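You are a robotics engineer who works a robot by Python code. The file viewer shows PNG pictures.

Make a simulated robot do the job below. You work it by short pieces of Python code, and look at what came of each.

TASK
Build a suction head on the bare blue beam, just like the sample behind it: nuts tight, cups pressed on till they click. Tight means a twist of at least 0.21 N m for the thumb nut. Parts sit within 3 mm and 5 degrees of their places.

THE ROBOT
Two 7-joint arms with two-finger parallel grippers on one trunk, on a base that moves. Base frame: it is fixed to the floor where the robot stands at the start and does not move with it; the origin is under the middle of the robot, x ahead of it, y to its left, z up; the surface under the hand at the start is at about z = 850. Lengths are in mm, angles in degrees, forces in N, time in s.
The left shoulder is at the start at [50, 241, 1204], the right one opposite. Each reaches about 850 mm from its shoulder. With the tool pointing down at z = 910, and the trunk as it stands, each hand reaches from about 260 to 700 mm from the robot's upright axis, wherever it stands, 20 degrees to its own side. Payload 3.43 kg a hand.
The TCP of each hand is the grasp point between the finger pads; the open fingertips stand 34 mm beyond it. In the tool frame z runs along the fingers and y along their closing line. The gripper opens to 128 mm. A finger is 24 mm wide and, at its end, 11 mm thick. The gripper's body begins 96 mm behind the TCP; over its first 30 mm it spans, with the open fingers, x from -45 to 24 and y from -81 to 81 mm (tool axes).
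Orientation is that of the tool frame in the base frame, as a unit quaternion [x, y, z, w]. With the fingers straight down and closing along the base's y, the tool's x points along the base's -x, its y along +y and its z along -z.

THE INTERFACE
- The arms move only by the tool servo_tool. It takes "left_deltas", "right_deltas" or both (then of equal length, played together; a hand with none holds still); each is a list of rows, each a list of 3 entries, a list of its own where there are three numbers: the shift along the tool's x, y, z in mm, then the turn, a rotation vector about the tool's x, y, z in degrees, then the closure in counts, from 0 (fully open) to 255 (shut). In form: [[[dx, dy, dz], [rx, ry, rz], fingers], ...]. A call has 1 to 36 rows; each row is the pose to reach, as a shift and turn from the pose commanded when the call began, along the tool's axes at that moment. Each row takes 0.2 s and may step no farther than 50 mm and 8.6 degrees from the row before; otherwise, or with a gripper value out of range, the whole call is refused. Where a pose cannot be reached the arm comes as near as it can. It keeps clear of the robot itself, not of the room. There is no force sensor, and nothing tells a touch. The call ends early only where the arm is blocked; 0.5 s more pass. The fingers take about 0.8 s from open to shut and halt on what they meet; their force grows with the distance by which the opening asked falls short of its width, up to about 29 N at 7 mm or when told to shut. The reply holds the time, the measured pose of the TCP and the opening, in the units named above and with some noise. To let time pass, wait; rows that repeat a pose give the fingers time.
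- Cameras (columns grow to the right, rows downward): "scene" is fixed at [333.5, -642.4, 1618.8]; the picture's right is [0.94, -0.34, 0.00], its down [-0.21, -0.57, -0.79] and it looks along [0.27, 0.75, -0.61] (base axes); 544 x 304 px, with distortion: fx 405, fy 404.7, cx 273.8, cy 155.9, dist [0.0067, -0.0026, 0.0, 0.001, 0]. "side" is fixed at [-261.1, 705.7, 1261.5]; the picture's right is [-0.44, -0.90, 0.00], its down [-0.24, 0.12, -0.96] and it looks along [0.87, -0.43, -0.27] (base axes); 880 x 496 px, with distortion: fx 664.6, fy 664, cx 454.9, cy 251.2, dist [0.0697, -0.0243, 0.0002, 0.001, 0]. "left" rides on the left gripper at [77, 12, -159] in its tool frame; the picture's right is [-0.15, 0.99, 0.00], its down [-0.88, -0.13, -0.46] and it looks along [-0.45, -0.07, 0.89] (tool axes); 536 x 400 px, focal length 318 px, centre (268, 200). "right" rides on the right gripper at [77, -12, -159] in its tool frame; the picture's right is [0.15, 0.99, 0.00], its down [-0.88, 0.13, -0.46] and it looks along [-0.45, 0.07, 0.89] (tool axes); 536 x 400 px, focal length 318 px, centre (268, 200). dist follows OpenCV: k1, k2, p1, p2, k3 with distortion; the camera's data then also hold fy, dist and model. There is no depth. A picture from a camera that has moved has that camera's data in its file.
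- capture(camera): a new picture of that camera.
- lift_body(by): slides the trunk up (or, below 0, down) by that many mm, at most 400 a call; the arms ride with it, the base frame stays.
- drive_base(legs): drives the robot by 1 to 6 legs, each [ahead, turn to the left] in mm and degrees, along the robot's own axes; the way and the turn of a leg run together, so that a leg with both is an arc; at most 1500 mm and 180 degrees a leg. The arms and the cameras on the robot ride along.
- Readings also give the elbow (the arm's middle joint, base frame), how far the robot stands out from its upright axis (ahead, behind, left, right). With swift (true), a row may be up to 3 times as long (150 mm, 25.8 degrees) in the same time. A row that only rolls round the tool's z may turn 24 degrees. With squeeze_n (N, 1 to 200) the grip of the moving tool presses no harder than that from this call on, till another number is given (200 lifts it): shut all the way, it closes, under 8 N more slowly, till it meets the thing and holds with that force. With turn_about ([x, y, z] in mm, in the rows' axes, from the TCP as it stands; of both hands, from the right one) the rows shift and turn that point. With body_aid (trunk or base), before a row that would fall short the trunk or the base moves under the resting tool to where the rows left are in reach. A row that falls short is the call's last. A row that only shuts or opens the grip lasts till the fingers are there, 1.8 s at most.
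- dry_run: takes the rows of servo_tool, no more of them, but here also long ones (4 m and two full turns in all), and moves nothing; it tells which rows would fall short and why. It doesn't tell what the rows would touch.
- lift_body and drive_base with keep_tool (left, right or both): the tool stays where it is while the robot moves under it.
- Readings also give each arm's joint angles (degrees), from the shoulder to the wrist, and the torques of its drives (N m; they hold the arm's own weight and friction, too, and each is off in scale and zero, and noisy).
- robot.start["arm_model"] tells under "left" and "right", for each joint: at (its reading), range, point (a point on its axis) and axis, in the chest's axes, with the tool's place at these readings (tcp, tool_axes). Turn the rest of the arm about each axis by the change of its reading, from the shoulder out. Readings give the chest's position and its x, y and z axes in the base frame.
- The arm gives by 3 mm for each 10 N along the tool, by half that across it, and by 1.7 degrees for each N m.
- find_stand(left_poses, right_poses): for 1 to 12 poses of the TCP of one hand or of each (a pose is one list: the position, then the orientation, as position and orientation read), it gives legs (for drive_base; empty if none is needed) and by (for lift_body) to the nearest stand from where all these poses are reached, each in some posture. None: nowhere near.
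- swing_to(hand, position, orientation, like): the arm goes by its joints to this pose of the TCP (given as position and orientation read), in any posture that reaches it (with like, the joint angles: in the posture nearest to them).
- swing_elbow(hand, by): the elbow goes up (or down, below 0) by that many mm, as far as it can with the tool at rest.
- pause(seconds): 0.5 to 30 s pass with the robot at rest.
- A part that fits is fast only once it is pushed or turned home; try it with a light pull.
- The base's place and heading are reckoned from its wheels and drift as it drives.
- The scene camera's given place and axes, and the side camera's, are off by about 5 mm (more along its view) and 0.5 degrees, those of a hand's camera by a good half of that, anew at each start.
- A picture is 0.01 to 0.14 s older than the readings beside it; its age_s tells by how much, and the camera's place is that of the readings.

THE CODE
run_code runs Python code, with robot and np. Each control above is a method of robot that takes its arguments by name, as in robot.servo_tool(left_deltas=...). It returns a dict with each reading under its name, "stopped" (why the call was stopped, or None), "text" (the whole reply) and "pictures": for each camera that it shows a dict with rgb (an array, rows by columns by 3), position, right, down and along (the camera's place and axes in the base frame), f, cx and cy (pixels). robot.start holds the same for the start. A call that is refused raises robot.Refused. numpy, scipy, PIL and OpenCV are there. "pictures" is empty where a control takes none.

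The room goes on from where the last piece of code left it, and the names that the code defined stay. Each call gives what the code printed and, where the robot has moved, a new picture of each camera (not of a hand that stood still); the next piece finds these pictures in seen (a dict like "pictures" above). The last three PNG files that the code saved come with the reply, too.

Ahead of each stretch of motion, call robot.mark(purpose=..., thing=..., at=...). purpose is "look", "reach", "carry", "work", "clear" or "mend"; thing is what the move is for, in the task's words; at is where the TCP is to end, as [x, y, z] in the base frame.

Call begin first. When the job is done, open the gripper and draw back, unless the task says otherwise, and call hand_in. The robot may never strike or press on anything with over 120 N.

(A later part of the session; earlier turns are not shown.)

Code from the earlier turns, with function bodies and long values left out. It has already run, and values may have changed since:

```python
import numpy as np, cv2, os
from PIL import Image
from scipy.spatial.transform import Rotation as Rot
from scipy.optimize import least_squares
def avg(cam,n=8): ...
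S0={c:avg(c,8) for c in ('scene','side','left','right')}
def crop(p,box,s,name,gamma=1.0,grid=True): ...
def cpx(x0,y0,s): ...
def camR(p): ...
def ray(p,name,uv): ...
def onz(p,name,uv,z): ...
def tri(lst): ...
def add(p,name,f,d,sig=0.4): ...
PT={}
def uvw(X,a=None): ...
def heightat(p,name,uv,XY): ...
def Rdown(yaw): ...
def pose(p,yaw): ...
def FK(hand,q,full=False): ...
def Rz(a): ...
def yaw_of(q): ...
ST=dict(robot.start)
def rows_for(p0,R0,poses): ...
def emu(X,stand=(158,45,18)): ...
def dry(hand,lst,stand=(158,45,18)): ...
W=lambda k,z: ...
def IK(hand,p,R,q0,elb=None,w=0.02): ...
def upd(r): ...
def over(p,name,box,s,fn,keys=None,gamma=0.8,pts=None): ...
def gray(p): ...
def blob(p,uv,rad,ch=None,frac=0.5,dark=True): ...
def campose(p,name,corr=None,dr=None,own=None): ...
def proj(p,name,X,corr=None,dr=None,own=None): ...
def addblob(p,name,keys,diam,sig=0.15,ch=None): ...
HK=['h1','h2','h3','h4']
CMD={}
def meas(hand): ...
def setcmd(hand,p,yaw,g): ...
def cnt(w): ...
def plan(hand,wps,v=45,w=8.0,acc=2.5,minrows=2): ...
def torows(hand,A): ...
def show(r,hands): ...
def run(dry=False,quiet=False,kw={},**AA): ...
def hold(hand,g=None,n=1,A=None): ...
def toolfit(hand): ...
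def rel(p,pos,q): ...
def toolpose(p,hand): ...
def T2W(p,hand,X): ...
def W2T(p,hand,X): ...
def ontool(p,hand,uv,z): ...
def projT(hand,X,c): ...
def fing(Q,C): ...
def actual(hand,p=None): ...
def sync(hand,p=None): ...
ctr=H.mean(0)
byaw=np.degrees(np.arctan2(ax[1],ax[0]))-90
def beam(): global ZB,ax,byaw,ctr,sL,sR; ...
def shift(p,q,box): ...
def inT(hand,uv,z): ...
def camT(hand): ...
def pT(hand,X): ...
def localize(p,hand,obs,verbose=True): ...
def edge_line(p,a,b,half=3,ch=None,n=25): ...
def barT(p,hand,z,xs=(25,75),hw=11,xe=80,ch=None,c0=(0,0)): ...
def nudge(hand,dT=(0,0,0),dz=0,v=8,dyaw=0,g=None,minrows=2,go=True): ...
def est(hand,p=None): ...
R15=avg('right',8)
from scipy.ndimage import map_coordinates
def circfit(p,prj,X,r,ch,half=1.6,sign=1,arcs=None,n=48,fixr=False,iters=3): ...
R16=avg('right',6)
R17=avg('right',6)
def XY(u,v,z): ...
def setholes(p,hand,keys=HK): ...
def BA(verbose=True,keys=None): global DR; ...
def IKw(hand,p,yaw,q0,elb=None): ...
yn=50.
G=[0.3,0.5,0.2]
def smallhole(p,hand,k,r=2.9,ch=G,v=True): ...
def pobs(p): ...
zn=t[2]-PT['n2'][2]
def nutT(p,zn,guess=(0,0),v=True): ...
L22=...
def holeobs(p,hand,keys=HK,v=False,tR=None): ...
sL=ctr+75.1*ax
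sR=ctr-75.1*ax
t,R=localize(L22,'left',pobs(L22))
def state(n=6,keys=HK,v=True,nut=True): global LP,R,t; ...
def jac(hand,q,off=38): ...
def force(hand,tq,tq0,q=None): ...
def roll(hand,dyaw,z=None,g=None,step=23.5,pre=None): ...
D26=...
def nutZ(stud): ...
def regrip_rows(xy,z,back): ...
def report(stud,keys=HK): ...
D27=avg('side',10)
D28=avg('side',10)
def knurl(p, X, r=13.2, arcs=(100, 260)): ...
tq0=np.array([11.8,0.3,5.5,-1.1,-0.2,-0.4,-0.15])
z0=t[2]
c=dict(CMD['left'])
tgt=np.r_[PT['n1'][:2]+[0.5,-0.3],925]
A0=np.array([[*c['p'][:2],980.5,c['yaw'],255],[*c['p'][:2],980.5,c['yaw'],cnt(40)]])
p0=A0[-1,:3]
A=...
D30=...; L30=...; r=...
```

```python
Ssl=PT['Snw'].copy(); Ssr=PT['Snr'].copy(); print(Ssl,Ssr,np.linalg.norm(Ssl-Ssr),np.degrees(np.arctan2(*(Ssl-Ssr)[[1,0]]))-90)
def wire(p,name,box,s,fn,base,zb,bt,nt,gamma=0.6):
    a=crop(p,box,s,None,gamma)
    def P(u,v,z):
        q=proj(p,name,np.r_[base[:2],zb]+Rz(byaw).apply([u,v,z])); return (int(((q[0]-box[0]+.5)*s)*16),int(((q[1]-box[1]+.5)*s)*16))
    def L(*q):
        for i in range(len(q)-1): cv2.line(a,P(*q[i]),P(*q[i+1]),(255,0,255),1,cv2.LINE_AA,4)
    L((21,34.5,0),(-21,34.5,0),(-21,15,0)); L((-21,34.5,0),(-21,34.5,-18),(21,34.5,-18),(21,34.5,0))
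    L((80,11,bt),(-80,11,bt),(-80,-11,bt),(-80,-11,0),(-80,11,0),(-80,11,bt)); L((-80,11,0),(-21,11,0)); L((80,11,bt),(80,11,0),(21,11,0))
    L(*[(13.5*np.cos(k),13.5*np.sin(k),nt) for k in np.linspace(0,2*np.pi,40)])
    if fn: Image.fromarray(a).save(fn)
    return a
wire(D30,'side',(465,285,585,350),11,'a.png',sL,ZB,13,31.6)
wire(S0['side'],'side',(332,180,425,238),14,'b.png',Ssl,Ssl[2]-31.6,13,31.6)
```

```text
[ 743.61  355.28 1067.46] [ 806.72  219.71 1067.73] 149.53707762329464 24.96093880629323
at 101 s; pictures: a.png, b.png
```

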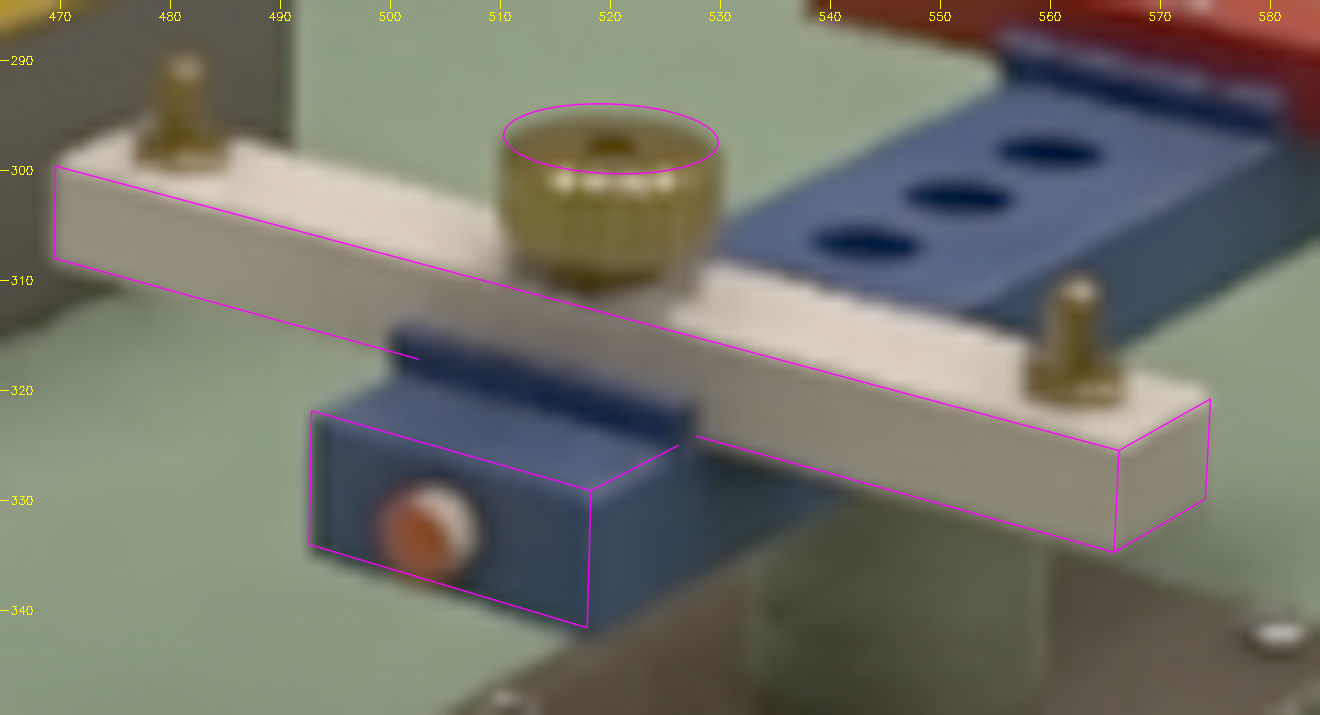

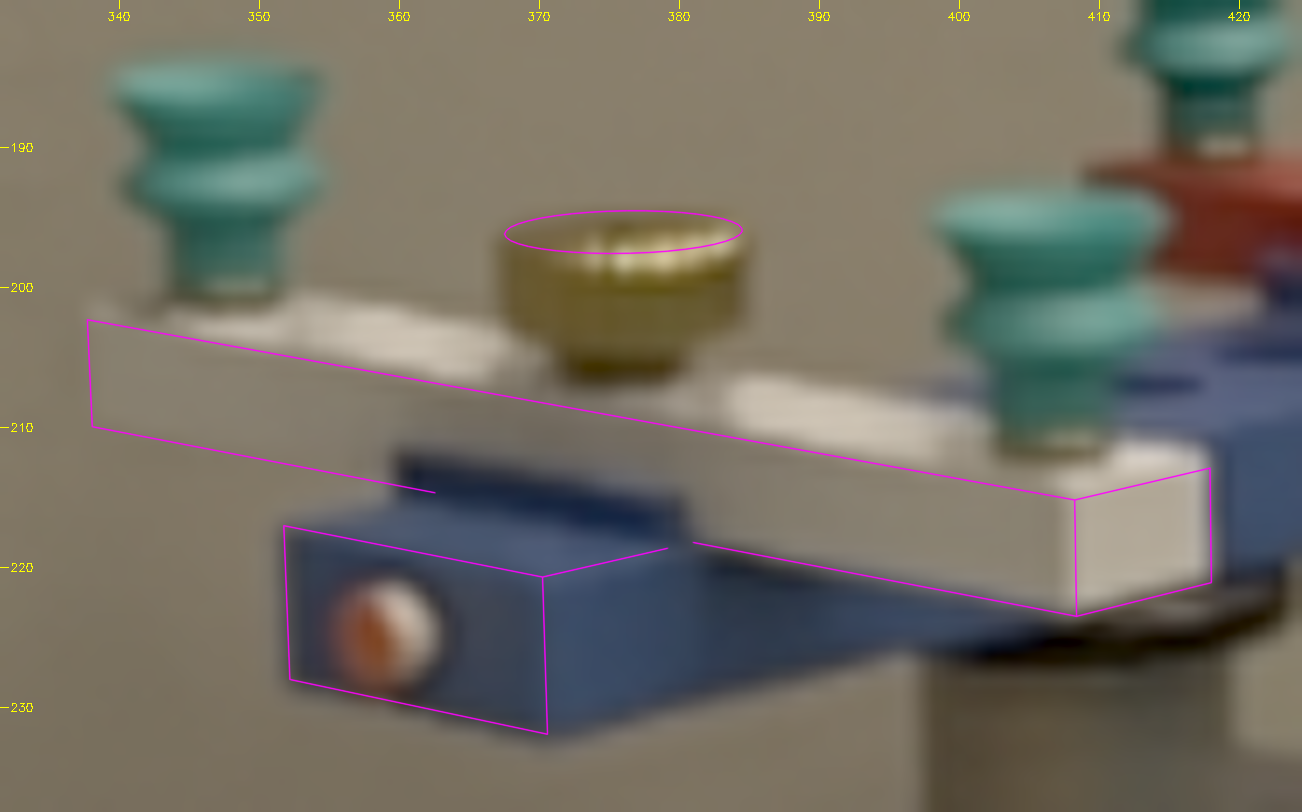

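```python
X,rr,e=circfit(L30,lambda Y:proj(L30,'left',Y),PT['n1']+[-0.6,0.6,0],13.68,G,arcs=[(-40,140)],fixr=True); print(X,rr,e)
t,R=localize(L30,'left',[(PT['c4'],smallhole(L30,'left','c4'),0.12),(PT['n1'],proj(L30,'left',X),0.25),(PT['tLF'],cpx(150,20,4)(571,735),0.4),(PT['tRF'],np.array([66,124]),1.0)])
err=t-CMD['left']['p']; print((PT['n1']-t)@R, err)
tgt=np.r_[PT['n1'][:2]-0.7*err[:2],893.3-0.6*err[2]]
A=plan('left',[(np.r_[tgt[:2],912],yn,cnt(42)),(tgt,yn,cnt(40))],v=16)
r=run(left=A); print(est('left'),tgt)
L31=avg('left',6); crop(L31,(210,130,330,230),8,'a.png',0.7)
t,R=localize(L31,'left',[(PT[k],smallhole(L31,'left',k),0.12) for k in('c4','n1')]); print((PT['n1']-t)@R,t-CMD['left']['p'])
```

```text
[553.42 646.3  873.44] 13.680229451296002 0.20480169728177341
c4 [2.01 0.7 ] 3.16 0.07
loc [555.89 641.6  928.  ] yaw 49.99 tilt [-0.17  0.11] d [ 0.99 -1.4   0.15 -0.02 -0.    0.1 ] res [0.02 0.07 0.27 0.39]
[-1.6   3.7  54.57] [ 1.47 -3.41  3.  ]
left t 103.0 pos [552.9 648.6 892.6] err [0.02 0.91 1.1 ] yaw 49.95 tilt [-0.1  -0.05] grip 40.5 
  q [92.0, 47.5, -111.9, 54.7, 103.2, -74.4, 37.0] tq [15.01, 0.2, 4.77, -1.21, 0.0, -0.21, -0.08] chest z 1204.7  
(array([552.44, 648.04, 892.64]), np.float64(49.8556969591034)) [552.88 647.69 891.5 ]
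c4 [ 2.48 -1.22] 3.18 0.06
n1 [ 1.9  -0.55] 3.33 0.07
loc [553.2  647.   892.18] yaw 49.91 tilt [-0.24  0.07] d [ 1.76 -0.81 -0.54 -0.   -0.    0.06] res [0.02 0.01]
[ 0.8  -1.71 18.73] [ 0.32 -0.7   0.68]
at 103 s; pictures: scene, left, side, a.png
```

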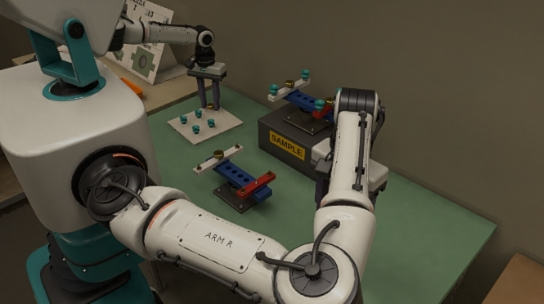

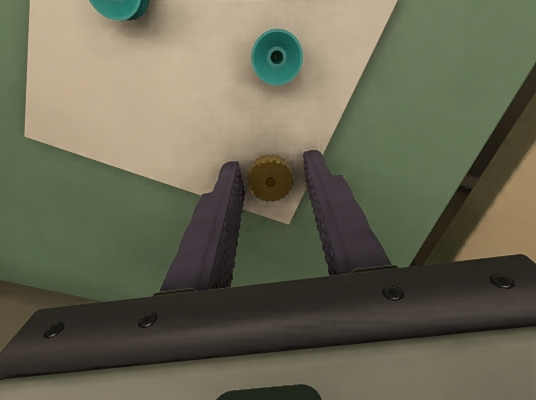

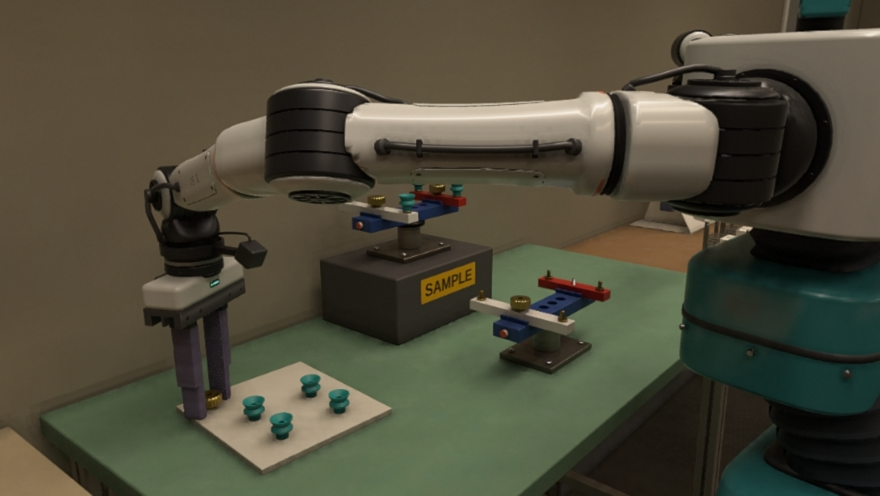

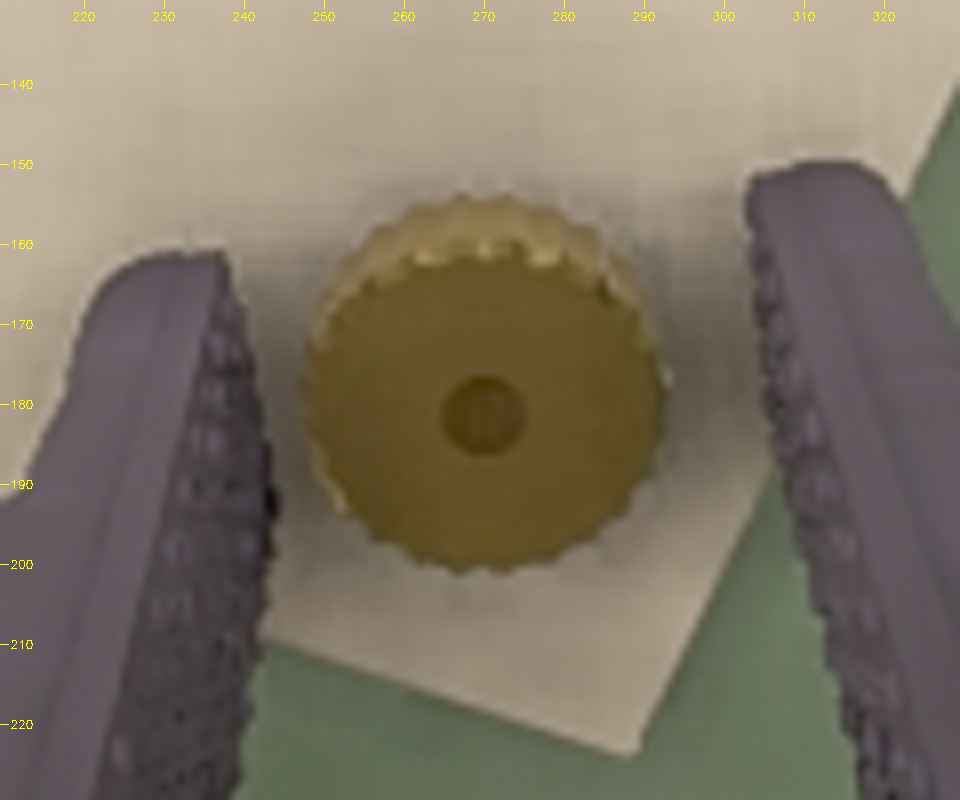

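```python
c=CMD['left']; p=c['p']+Rdown(yn).apply([0.6,-1.2,0])+[0,0,0.8]
A=np.array([[*p,yn,cnt(40)],[*p,yn,255]])
r=run(left=A)
L32=avg('left',6)
t,R=localize(L32,'left',[(PT['c4'],smallhole(L32,'left','c4'),0.12),(PT['tRF'],proj(L32,'left',PT['tRF']),3)]); zn=ST['left_position'][2]*0.25+t[2]*0.35+CMD['left']['p'][2]*0.4+0.25-PT['n1'][2]; print(zn)
nT=nutT(L32,zn)
ys=95.
tgt=np.r_[sR[:2]-Rdown(ys).apply(nT)[:2]+[-0.3,0.5],949.5+zn+17.4+3.5]
p0=CMD['left']['p']
A=plan('left',[(p0+[0,0,22],yn,None),(np.r_[545,590,968],55,None),(np.r_[525,330,1020],76,None),(np.r_[545,150,1012],91,None),(tgt+[-0.5,2,7],ys,None),(tgt,ys,None)],v=40,w=7.5,acc=4)
print(A); r=run(dry=True,left=A)
if 'every row' in r['text'] and 25<ST['left_grip_width']<29:
    robot.mark(purpose='carry',thing='thumb nut',at=[float(tgt[0]),float(tgt[1]),981])
    r=run(left=A); print(est('left'),tgt); print([l for l in r['text'].split('\n') if 'allow' in l])
    L33=avg('left',8); over(L33,'left',(130,40,400,280),4,'a.png'); t0=np.array(ST['left_joint torques'])
    D33=avg('side',8); crop(D33,(465,255,625,350),8,'b.png',0.7)
```

```text
left t 103.7 pos [552.4 647.  891.5] err [-1.01  0.54 -0.8 ] yaw 49.95 tilt [-0.1  -0.05] grip 26.0 
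  q [93.6, 47.2, -114.7, 55.3, 105.0, -73.7, 37.2] tq [14.85, -1.12, 5.56, -2.03, 0.05, -0.16, -0.11] chest z 1204.2  
c4 [3.97 0.22] 3.21 0.07
loc [554.16 645.26 892.85] yaw 49.90 tilt [-0.31 -0.04] d [ 1.79 -1.84 -0.71  0.01  0.    0.04] res [0.01 2.37]
19.100527192199934
nut hole in tool [-0.04  0.15 19.1 ] 3.25 0.11
[[ 553.41  646.46  897.07   50.    255.  ]
 [ 553.41  646.46  911.37   50.    255.  ]
 [ 552.13  638.76  933.28   50.69  255.  ]
 [ 548.24  613.98  955.06   52.9   255.  ]
 [ 543.89  580.18  971.99   55.84  255.  ]
 [ 539.88  544.46  984.73   58.8   255.  ]
 [ 535.99  508.06  995.38   61.75  255.  ]
 [ 532.43  471.12 1004.17   64.7   255.  ]
 [ 529.34  433.76 1011.14   67.67  255.  ]
 [ 526.91  396.05 1016.24   70.66  255.  ]
 [ 525.38  358.08 1019.28   73.71  255.  ]
 [ 525.11  319.96 1019.98   76.82  255.  ]
 [ 527.28  281.89 1019.45   79.96  255.  ]
 [ 531.45  244.01 1018.25   83.09  255.  ]
 [ 536.75  206.29 1016.33   86.24  255.  ]
 [ 542.36  168.67 1013.65   89.41  255.  ]
 [ 547.01  135.85 1009.98   92.31  255.  ]
 [ 550.53  113.3  1003.3    94.42  255.  ]
 [ 552.47  103.07  994.15   95.    255.  ]
 [ 552.75  102.05  989.5    95.    255.  ]]
20 rows every row is in reach
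left t 108.2 pos [553.1 105.5 989.7] err [0.35 3.45 0.2 ] yaw 95.11 tilt [-0.23 -0.25] grip 26.0 
  q [110.0, -0.3, -107.8, 89.3, 111.5, -73.3, 160.3] tq [13.36, 1.79, 6.28, -2.27, -0.03, -0.01, -0.09] chest z 1204.6  
(array([553.07, 105.19, 989.34]), np.float64(95.15907572976742)) [552.75 102.05 989.5 ]
["left joints allow a turn about the tool's z of: [330.0, -20.0]"]
at 108 s; pictures: scene, left, side, a.png, b.png
```

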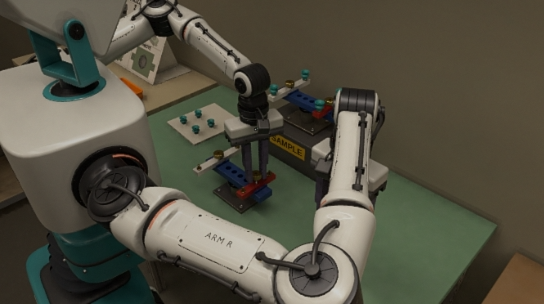

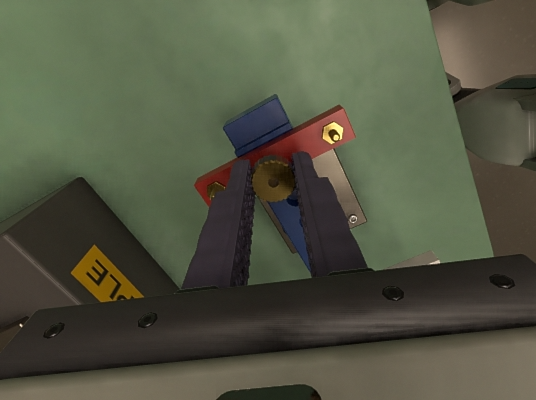

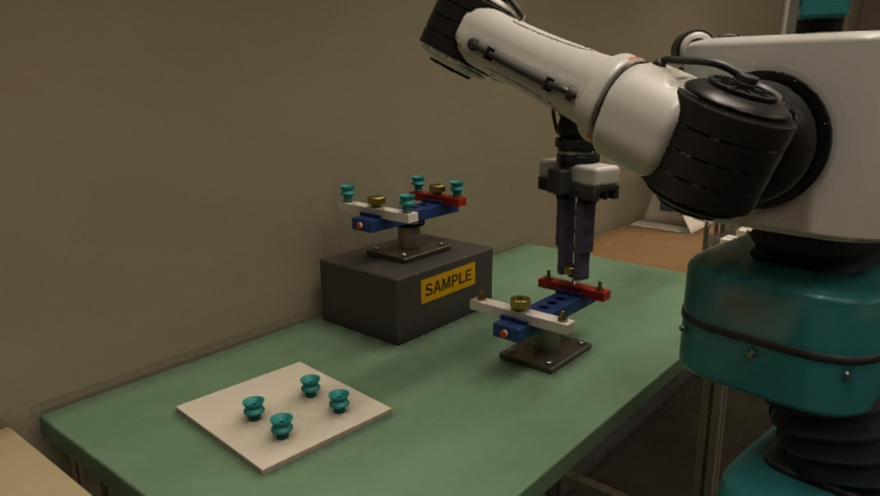

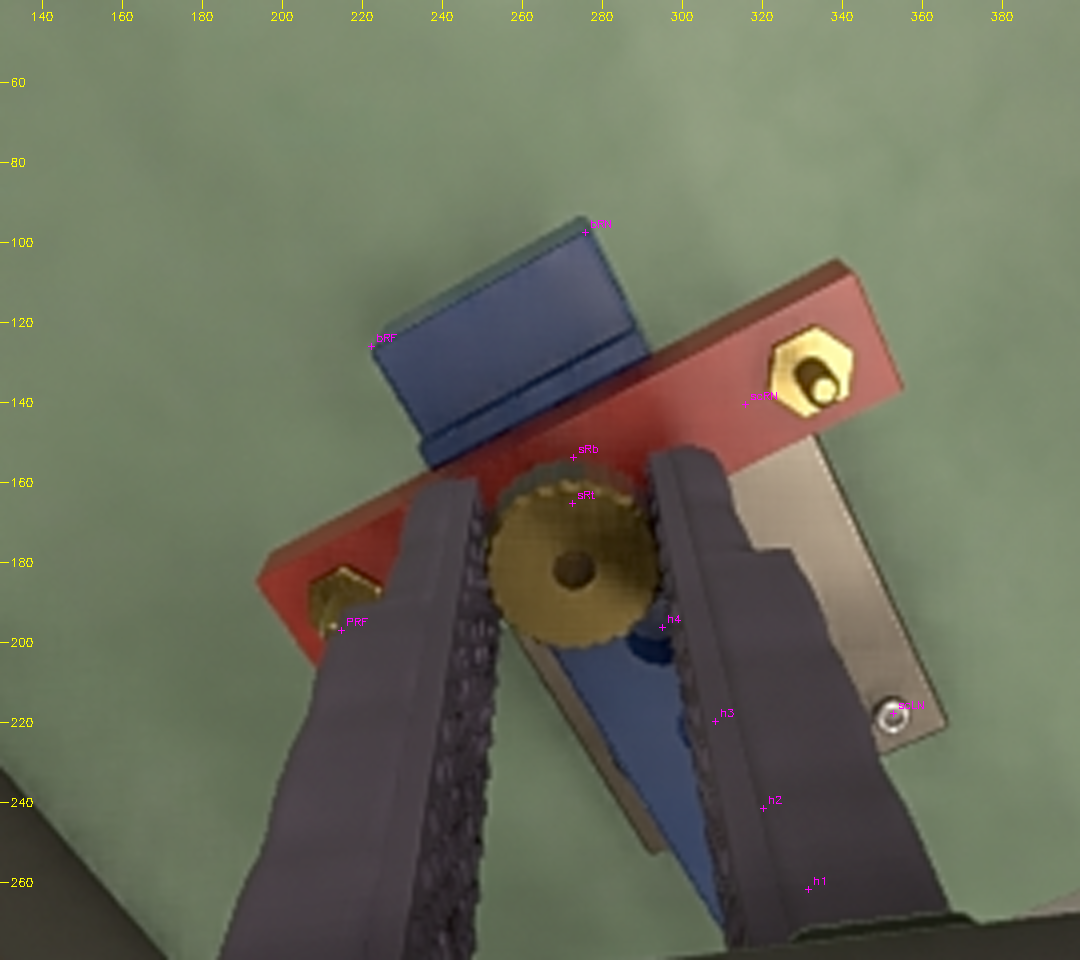

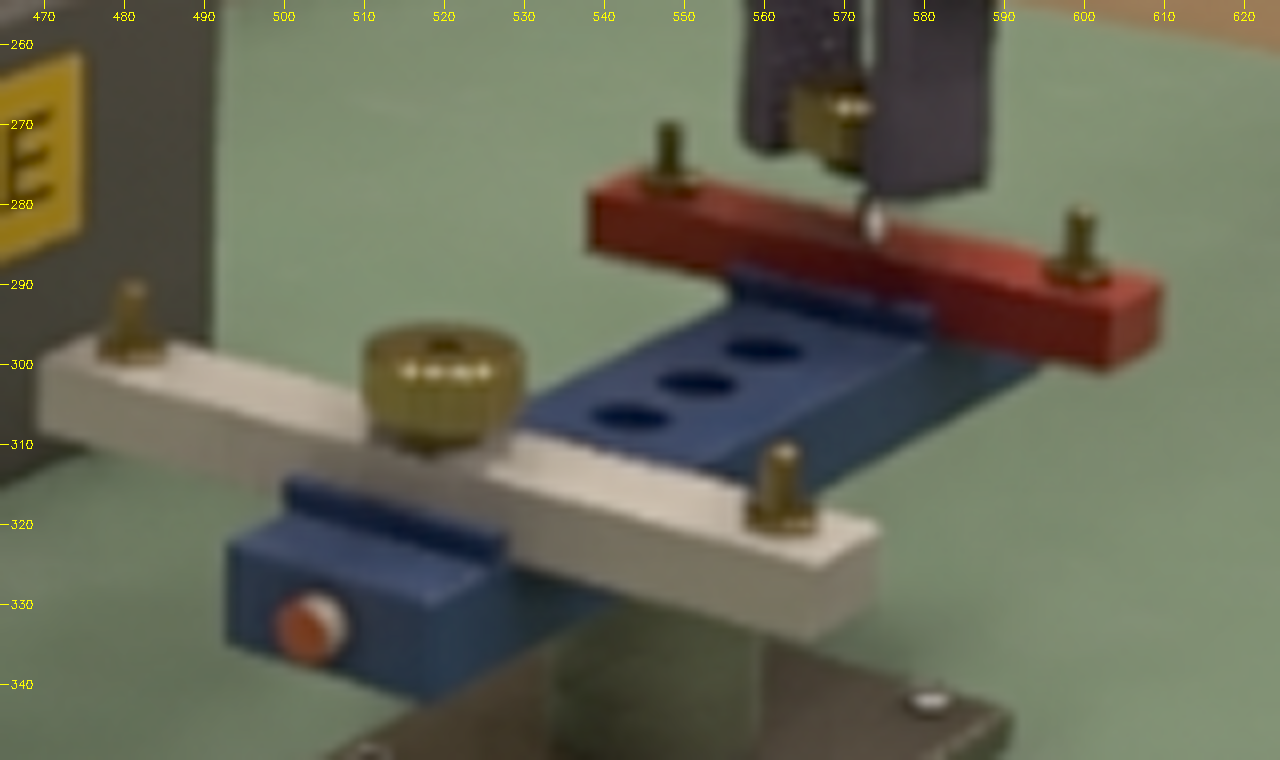

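```python
def BW(u,v,z=0): return ctr+Rz(byaw).apply([u,v,z])
def edgepts(p,prj,a,b,ch,half=2.5,n=12):
    e=edge_line(p,prj(a),prj(b),half=half,ch=ch,n=n); return e
def back(hand,tR,uv,z):
    a=tR[1]@inT(hand,uv,0)+tR[0]; b=tR[1]@inT(hand,uv,50)+tR[0]; return a+(b-a)*(z-a[2])/(b[2]-a[2])
def toB(X): return Rz(-byaw).apply(np.array(X)-ctr)
BG=[-0.3,-0.7,1]; RG=[1,-1,0]
for p in (R15,R16,R17):
    tR=localize(p,'right',holeobs(p,'right'),False); prj=lambda Y:pT('right',(np.array(Y)-tR[0])@tR[1])
    for nm,a,b in [('end',BW(-17,-109),BW(8,-109)),('far side',BW(21,-30),BW(21,40)),('near bottom',BW(-21,-107,-19),BW(-21,-96,-19))]:
        Q=toB([back('right',tR,u,a[2]) for u in edgepts(p,prj,a,b,BG)]); print(nm,Q.mean(0),Q.std(0)[:2].min().round(2),end=' | ')
    print()
tR=localize(L22,'left',pobs(L22),False); prj=lambda Y:pT('left',(np.array(Y)-tR[0])@tR[1])
for nm,a,b in [('far side',BW(21,-10),BW(21,55)),('near side',BW(-21,-10),BW(-21,50))]:
    Q=toB([back('left',tR,u,a[2]) for u in edgepts(L22,prj,a,b,BG)]); print(nm,Q.mean(0),Q.std(0)[:2].min().round(2))
crop(L33,(210,85,310,165),10,'a.png',0.7)
```

```text
end [  -4.64 -109.82    0.  ] 0.05 | far side [21.25  4.85  0.  ] 0.06 | near bottom [ -21.61 -101.48  -19.  ] 0.05 | 
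end [  -4.63 -109.9     0.  ] 0.04 | far side [21.13  4.84  0.  ] 0.42 | near bottom [ -21.68 -101.47  -19.  ] 0.06 | 
end [  -4.64 -109.85    0.  ] 0.04 | far side [21.13  4.82  0.  ] 0.16 | near bottom [ -21.66 -101.47  -19.  ] 0.04 | 
far side [21.69 21.31  0.  ] 0.14
near side [-22.17  18.99   0.  ] 0.06
at 108 s; pictures: a.png
```

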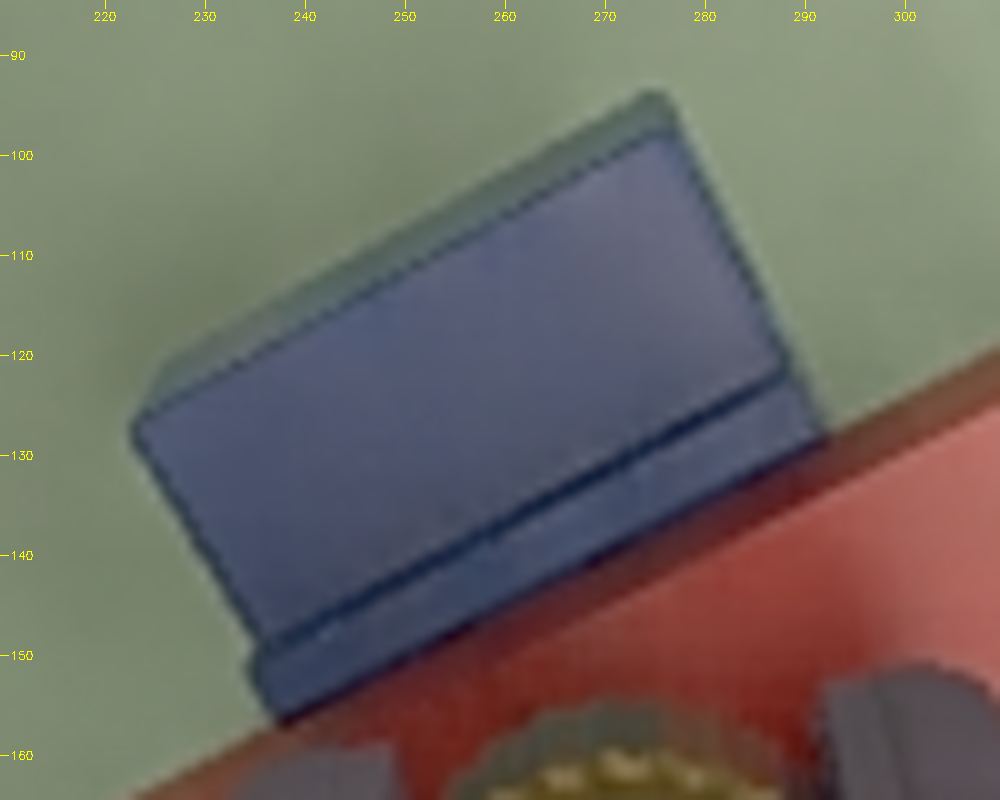

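```python
def locedge(p,hand,segs,pts=[],v=True):
    t0_,R0=toolpose(p,hand); t0_=t0_+R0@PT['_o'+hand[0].upper()]
    t0_=(t0_+np.array(ST[hand+'_position']))/2; x=np.zeros(6)
    def pose_(x): return t0_+x[:3],Rot.from_rotvec(np.radians(x[3:])).as_matrix()@R0
    for half in (4.5,2.5):
        tR=pose_(x); prj=lambda Y:pT(hand,(np.array(Y)-tR[0])@tR[1])
        E=[edgepts(p,prj,a,b,ch,half=half) for a,b,ch in segs]
        def res(x):
            t,R=pose_(x); r=[]
            for (a,b,ch),e in zip(segs,E):
                A_,B_=pT(hand,(np.array([a,b])-t)@R); d=(B_-A_)/np.linalg.norm(B_-A_); r.append(((e-A_)@np.array([-d[1],d[0]]))/0.6)
            for X,uv,s in pts: r.append((pT(hand,(X-t)@R)-uv)/s)
            return np.concatenate(r+[x[:3]/[1.5,1.5,.6],x[3:]/[.1,.1,.15]])
        s=least_squares(res,x,loss='soft_l1'); x=s.x
    t,R=pose_(x)
    if v: print('locE',t,'yaw %.2f'%np.degrees(np.arctan2(-R[1,0],-R[0,0])),'d',x,'res',[round(float(s.fun[12*i:12*i+12].mean()*0.6),2) for i in range(len(segs))])
    return t,R
SEGR=[(BW(-17,-109.8),BW(17,-109.8),BG),(BW(21.8,-107),BW(21.8,-94),BG),(BW(-21.8,-107),BW(-21.8,-94),BG)]
t,R=locedge(L33,'left',SEGR); nT=nutT(L33,zn); print('stud - nut',(sR+[0,0,23]-t)@R-nT,t-CMD['left']['p'])
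f=cpx(130,40,4)
for c in [(856,277),(904,387),(257,581)]: print(toB(back('left',(t,R),f(*c),ZB+13.7)))
print(toB(back('left',(t,R),f(824,390),ZB+27.6)),toB(back('left',(t,R),f(891,717),PT['scLN'][2])),toB(PT['scLN']))
```

```text
locE [553.38 105.13 988.84] yaw 95.14 d [ 0.31 -0.06 -0.51  0.    0.01 -0.02] res [-0.0, 0.12, -0.12]
nut hole in tool [ 0.05  0.04 19.1 ] 3.31 0.06
stud - nut [ 3.28  0.54 20.21] [ 0.64  3.08 -0.66]
[-56.55 -84.34  13.7 ]
[-56.78 -63.77  13.7 ]
[ 58.33 -85.72  13.7 ]
[-43.95 -74.54  27.6 ] [-31.14  47.5  -65.92] [-32.45  46.75 -65.92]
at 108 s; pictures: none, as the robot has not moved
```

```python
A=np.array([[552.5,101.5,988.6,ys,255],[552.5,101.4,987.6,ys,255],[552.5,101.4,987.0,ys,255]])
r=run(left=A); print('F',force('left',ST['left_joint torques'],t0))
LP=avg('left',6); t,R=locedge(LP,'left',SEGR); nT=nutT(LP,zn); print('stud - nut',(sR+[0,0,23]-t)@R-nT,t-CMD['left']['p'])
```

```text
left t 108.9 pos [551.  102.6 988.9] err [-1.5  1.2  1.9] yaw 95.11 tilt [-0.23 -0.25] grip 26.0 
  q [109.9, -0.6, -107.8, 89.5, 111.3, -73.1, 160.8] tq [13.02, 2.42, 6.3, -2.38, 0.04, 0.0, -0.11] chest z 1204.6  
F [ 0.01 -0.07 -0.02]
locE [551.53 102.35 987.63] yaw 95.08 d [ 0.63  0.61 -0.49  0.    0.01 -0.02] res [0.01, 0.13, -0.13]
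nut hole in tool [-0.06 -0.01 19.1 ] 3.25 0.17
stud - nut [ 0.81 -1.49 18.98] [-0.97  0.95  0.63]
at 109 s; pictures: scene, side
```

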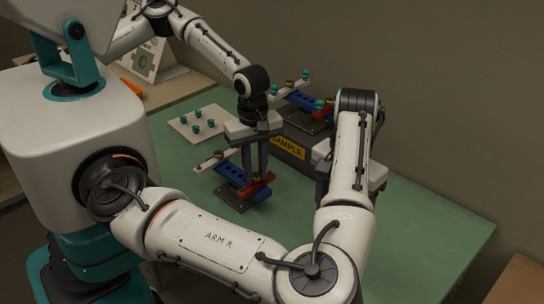

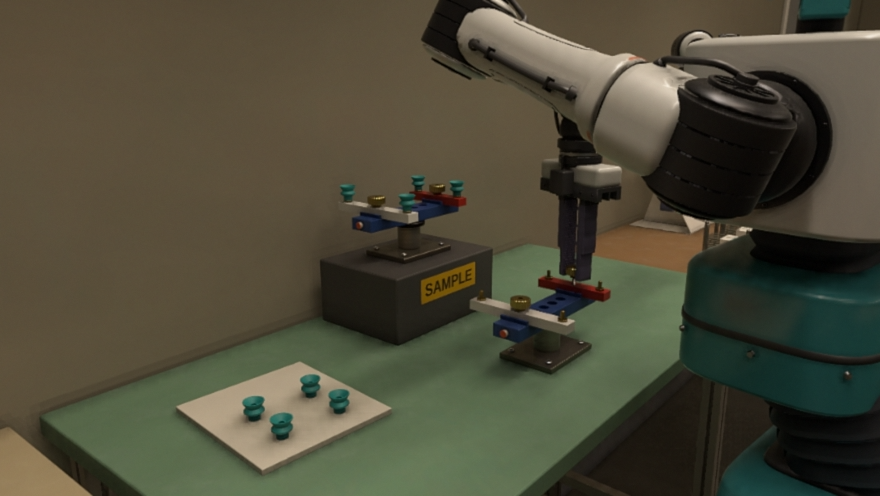

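```python
def measR(v=False):
    global t,R,LP
    LP=avg('left',6); t,R=locedge(LP,'left',SEGR,v=v); d=(sR+[0,0,23]-t)@R-nT
    print('t',ST['time_s'],'hand',t,'stud - nut',d,'err',t-CMD['left']['p'],'F',force('left',ST['left_joint torques'],t0)); return d
nT=np.array([0,0.02,zn])
nudge('left',(0.6,-1.1,0),-1.0,v=3); d=measR()
if np.hypot(*d[:2])<0.9:
    p=CMD['left']['p']+Rdown(ys).apply([d[0]*0.6,d[1]*0.6,0])
    A=plan('left',[(np.r_[p[:2],984.8],ys,None),(np.r_[p[:2],981],ys,None)],v=2.2,acc=1.2)
    r=run(left=A); d=measR()
```

```text
left t 109.5 pos [553.8 101.5 985.9] err [ 0.15  0.6  -0.1 ] yaw 95.11 tilt [-0.23 -0.25] grip 26.0 
  q [109.6, -1.0, -107.9, 89.0, 111.3, -73.2, 160.7] tq [13.41, 1.84, 6.18, -2.26, -0.03, -0.04, -0.04] chest z 1204.5  
t 109.5 hand [553.09 100.75 985.45] stud - nut [-0.96 -0.11 16.8 ] err [-0.56 -0.15 -0.55] F [ 0.02 -0.15  0.04]
at 110 s; pictures: scene, side
```

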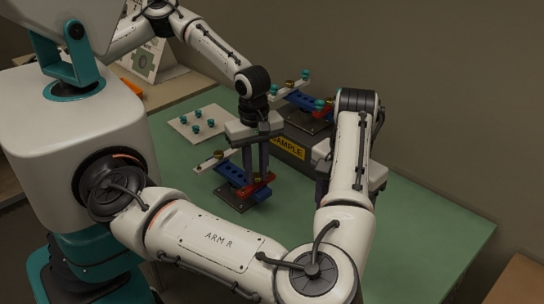

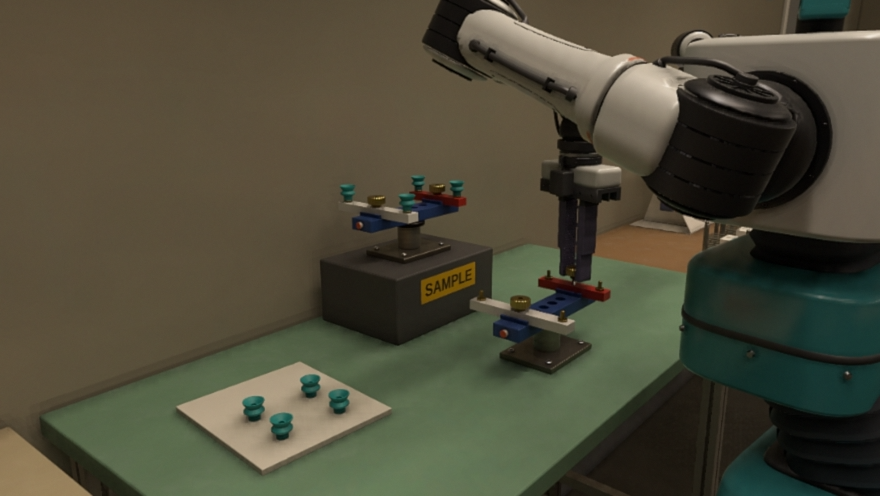

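```python
p=CMD['left']['p']+Rdown(ys).apply([-0.7,-0.05,0])
A=plan('left',[(np.r_[p[:2],985.2],ys,None),(np.r_[p[:2],980.2],ys,None)],v=2.2,acc=1.2)
r=run(left=A); d=measR()
```

```text
left t 110.6 pos [553.4 103.3 979.7] err [-0.24  1.7  -0.5 ] yaw 95.11 tilt [-0.15 -0.17] grip 25.9 
  q [109.1, -0.9, -108.4, 89.2, 110.6, -72.6, 160.8] tq [12.3, 2.21, 5.61, -1.78, -0.12, 0.16, -0.04] chest z 1204.6  
t 110.6 hand [553.01 103.09 979.76] stud - nut [ 1.42  0.1  11.12] err [-0.63  1.49 -0.44] F [-0.35  0.24  2.91]
at 111 s; pictures: scene, left, side
```

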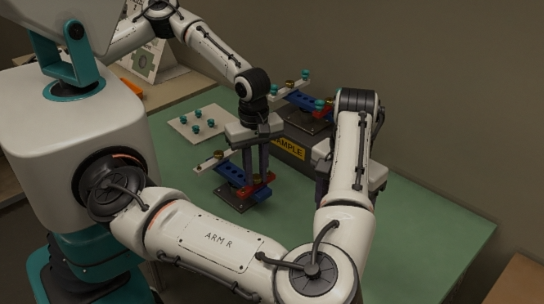

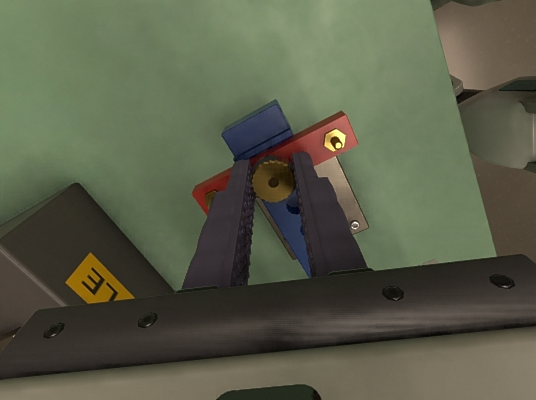

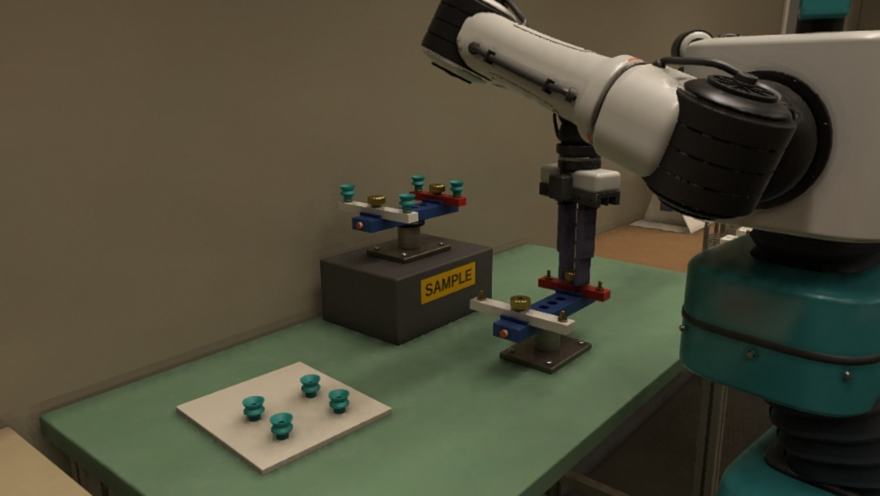

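```python
print(nutT(LP,zn)); crop(LP,(210,130,330,230),8,'a.png',0.7)
robot.mark(purpose='work',thing='thumb nut',at=[552.9,101.7,977])
pre=np.array([[553.4,101.3,979.0,ys,255]])
A=roll('left',-322,pre=pre); r=run(dry=True,left=A)
def reportR():
    global t,R,LP
    LP=avg('left',6); ob=holeobs(LP,'left',['h3','h2','h4'])
    t,R=locedge(LP,'left',SEGR,pts=[],v=True); z,X=nutZ(sR)
    print('t',ST['time_s'],'hand',t,'err',t-CMD['left']['p'],'nut top %.2f'%z,'in tool',X,'stud',(sR+[0,0,23]-t)@R,'grip',ST['left_grip_width'],'J7',ST['left_joint angles'][6],'tq',ST['left_joint torques'],'knurl',knurl(LP,X),len(ob))
    return z
if 'every row' in r['text']:
    r=run(left=A); print('F',force('left',ST['left_joint torques'],t0)); print([l for l in r['text'].split('\n') if 'allow' in l])
    reportR(); over(LP,'left',(170,80,380,280),5,'a.png',keys=HK)
    DR1=avg('side',10); crop(DR1,(545,250,605,300),16,'b.png',0.6)
```

```text
nut hole in tool [-0.13  0.01 19.1 ] 3.33 0.07
[-0.13  0.01 19.1 ]
16 rows every row is in reach
left t 114.2 pos [551.5 102.8 978.2] err [-1.9  1.5 -0.8] yaw 132.87 tilt [ 0.06 -0.15] grip 25.9 
  q [94.2, 1.9, -92.4, 89.6, 94.2, -87.6, -157.7] tq [13.58, -0.28, 7.98, -0.93, -0.19, 0.71, -0.13] chest z 1204.4  
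F [-0.18  3.32 -1.82]
["left joints allow a turn about the tool's z of: [10.0, -340.0]"]
locE [552.61 102.32 979.47] yaw 132.90 d [ 0.55  0.88  0.    0.   -0.    0.  ] res [0.01, -0.0, -0.0]
t 114.2 hand [552.61 102.32 979.47] err [-0.79  1.02  0.47] nut top 962.31 in tool [-0.15 -0.04 19.1 ] stud [ 0.65  0.24 29.92] grip 25.9 J7 -157.7 tq [13.58, -0.28, 7.98, -0.93, -0.19, 0.71, -0.13] knurl (np.int64(24), -0.45, 54.7) 1
at 114 s; pictures: scene, left, side, a.png, b.png
```

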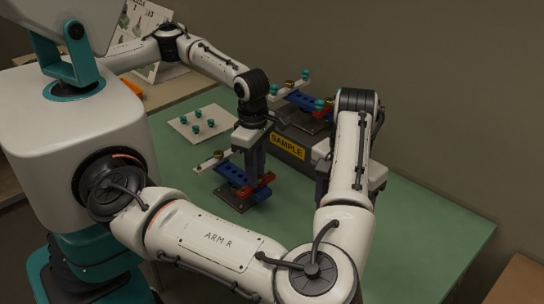

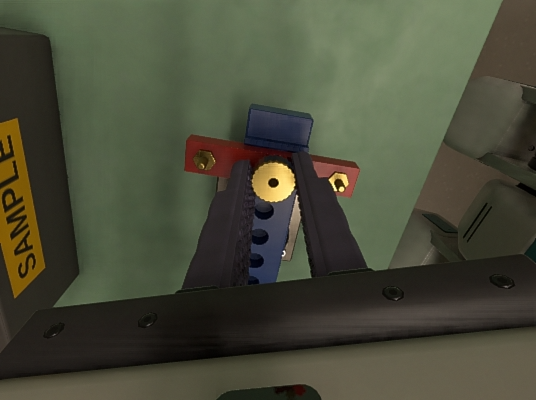

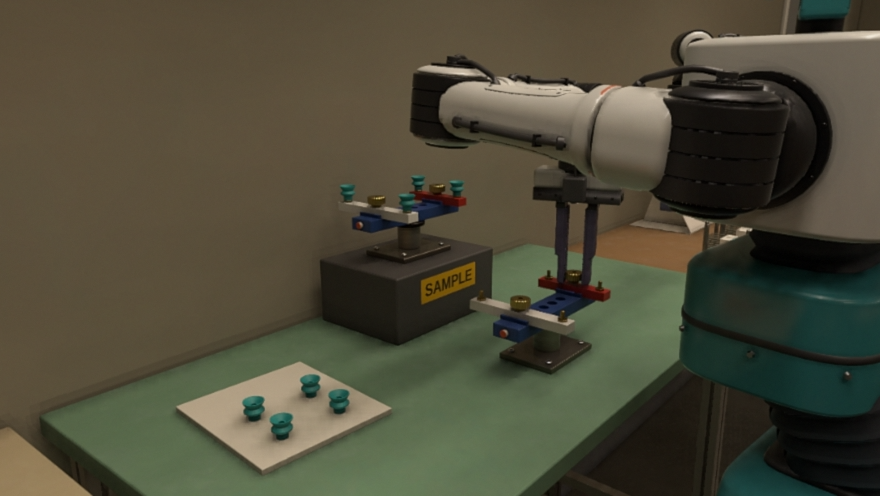

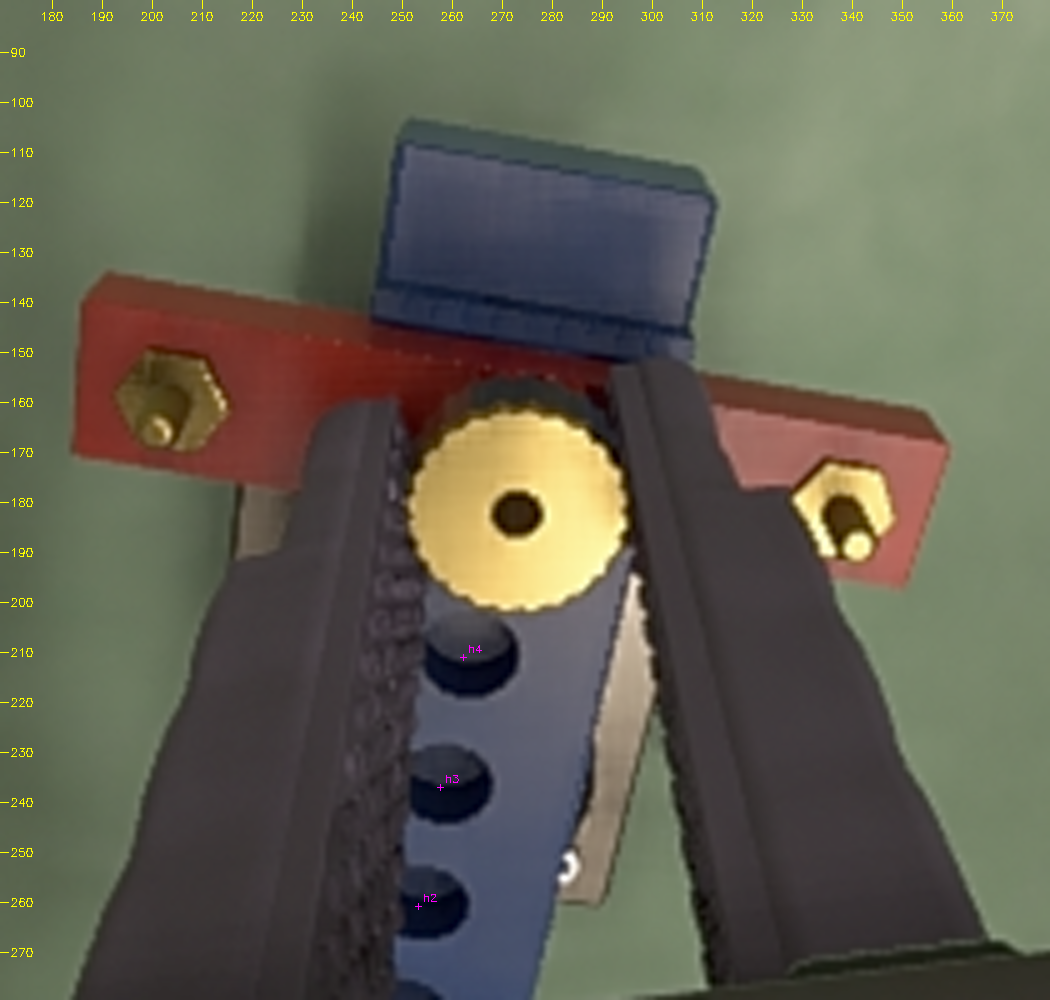

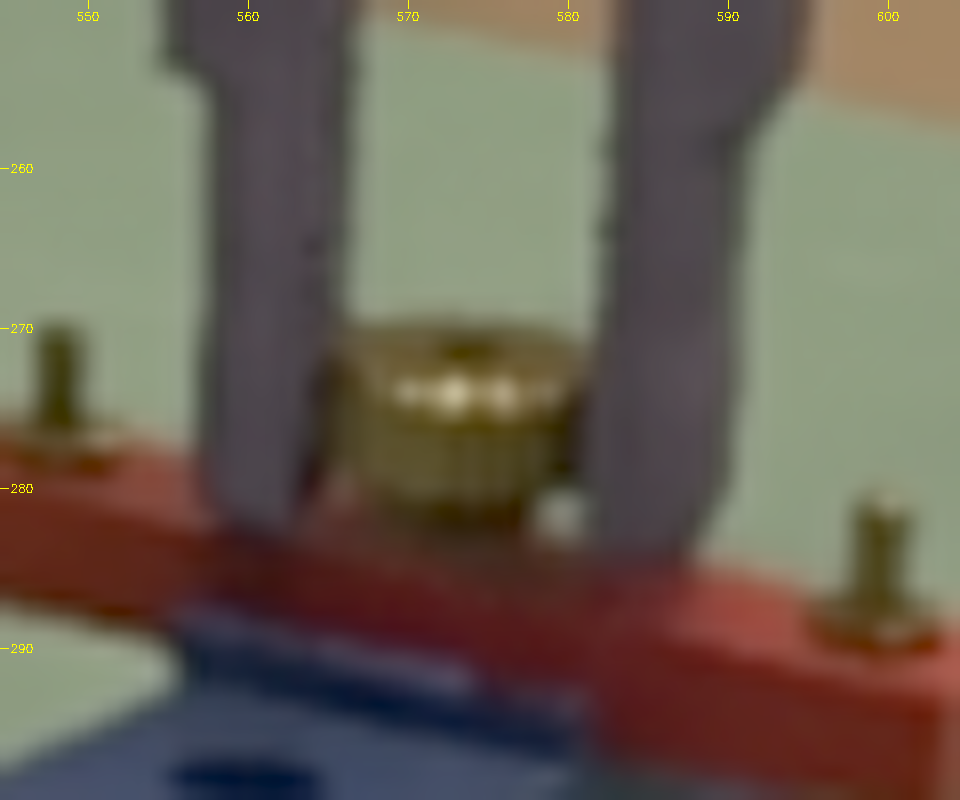

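```python
SEGR=[(BW(-17,-110.5),BW(17,-110.5),BG),(BW(21.8,-107),BW(21.8,-94),BG),(BW(-21.8,-107),BW(-21.8,-94),BG)]
def sideZ(D,base,zguess,ref=None):
    # height of the nut's top hole in the side view (darkest spot of the top face)
    uv=proj(D,'side',np.r_[base[:2],zguess]); g=gray(D).astype(np.float32)
    vv=np.arange(-2,2.01,0.05); prof=np.mean([map_coordinates(g,[uv[1]+vv,uv[0]+du+0*vv],order=3) for du in(-1,0,1)],0)
    return heightat(D,'side',(uv[0],uv[1]+vv[np.argmin(prof)]),base)[2]
print('side z: first nut',[round(sideZ(D,sL,z),2) for D,z in((D26,961),(D27,959.5),(D28,958),(D30,958))],'second',sideZ(DR1,sR,961))
zc=980.0
for i in range(3):
    A=roll('left',-322,pre=regrip_rows([553.3,101.0],zc,322))
    r=run(left=A,quiet=True); z=reportR(); D=avg('side',10); zs=sideZ(D,sR,960.2-0.9*i); print('side z',zs); zc-=0.9
    if r['stopped'] or abs(ST['left_joint torques'][6]+0.09)>0.13: break
crop(D,(545,250,605,300),16,'b.png',0.6); crop(LP,(210,130,330,230),8,'a.png',0.7)
```

```text
side z: first nut [np.float64(960.05), np.float64(958.47), np.float64(956.97), np.float64(957.05)] second 960.1884791264873
locE [553.52 100.98 979.52] yaw 132.85 d [-0.34  0.69  0.16 -0.    0.   -0.02] res [0.02, -0.04, 0.04]
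t 122.2 hand [553.52 100.98 979.52] err [ 0.22 -0.02 -0.48] nut top 961.32 in tool [-1.3   0.01 19.1 ] stud [-0.93  0.14 29.98] grip 25.6 J7 -157.7 tq [14.79, -0.84, 8.17, -0.51, 0.29, 0.23, -0.03] knurl (np.int64(24), 6.77, 50.3) 0
side z 959.3069623336688
locE [552.9  102.85 979.19] yaw 133.02 d [-0.91  2.32 -0.06  0.01  0.    0.01] res [0.01, 0.03, -0.03]
t 130.1 hand [552.9  102.85 979.19] err [-0.4   1.85  0.09] nut top 965.79 in tool [-1.63 -0.03 19.1 ] stud [ 0.79  0.87 29.65] grip 25.6 J7 -157.6 tq [12.99, 0.85, 6.7, 0.07, 0.46, -0.58, -0.12] knurl (np.int64(24), -1.06, 51.1) 1
side z 958.5690413059327
locE [552.76 102.98 978.31] yaw 132.95 d [-1.3   2.44 -0.26  0.01  0.    0.01] res [0.01, 0.08, -0.08]
t 138.1 hand [552.76 102.98 978.31] err [-0.54  1.98  0.11] nut top 965.25 in tool [-1.53 -0.05 19.1 ] stud [ 1.1   0.95 28.76] grip 25.6 J7 -157.6 tq [14.29, -0.98, 8.48, -0.2, 0.09, 0.35, -0.14] knurl (np.int64(24), 6.87, 52.9) 1
side z 957.5874529181699
at 138 s; pictures: scene, side, b.png, a.png
```

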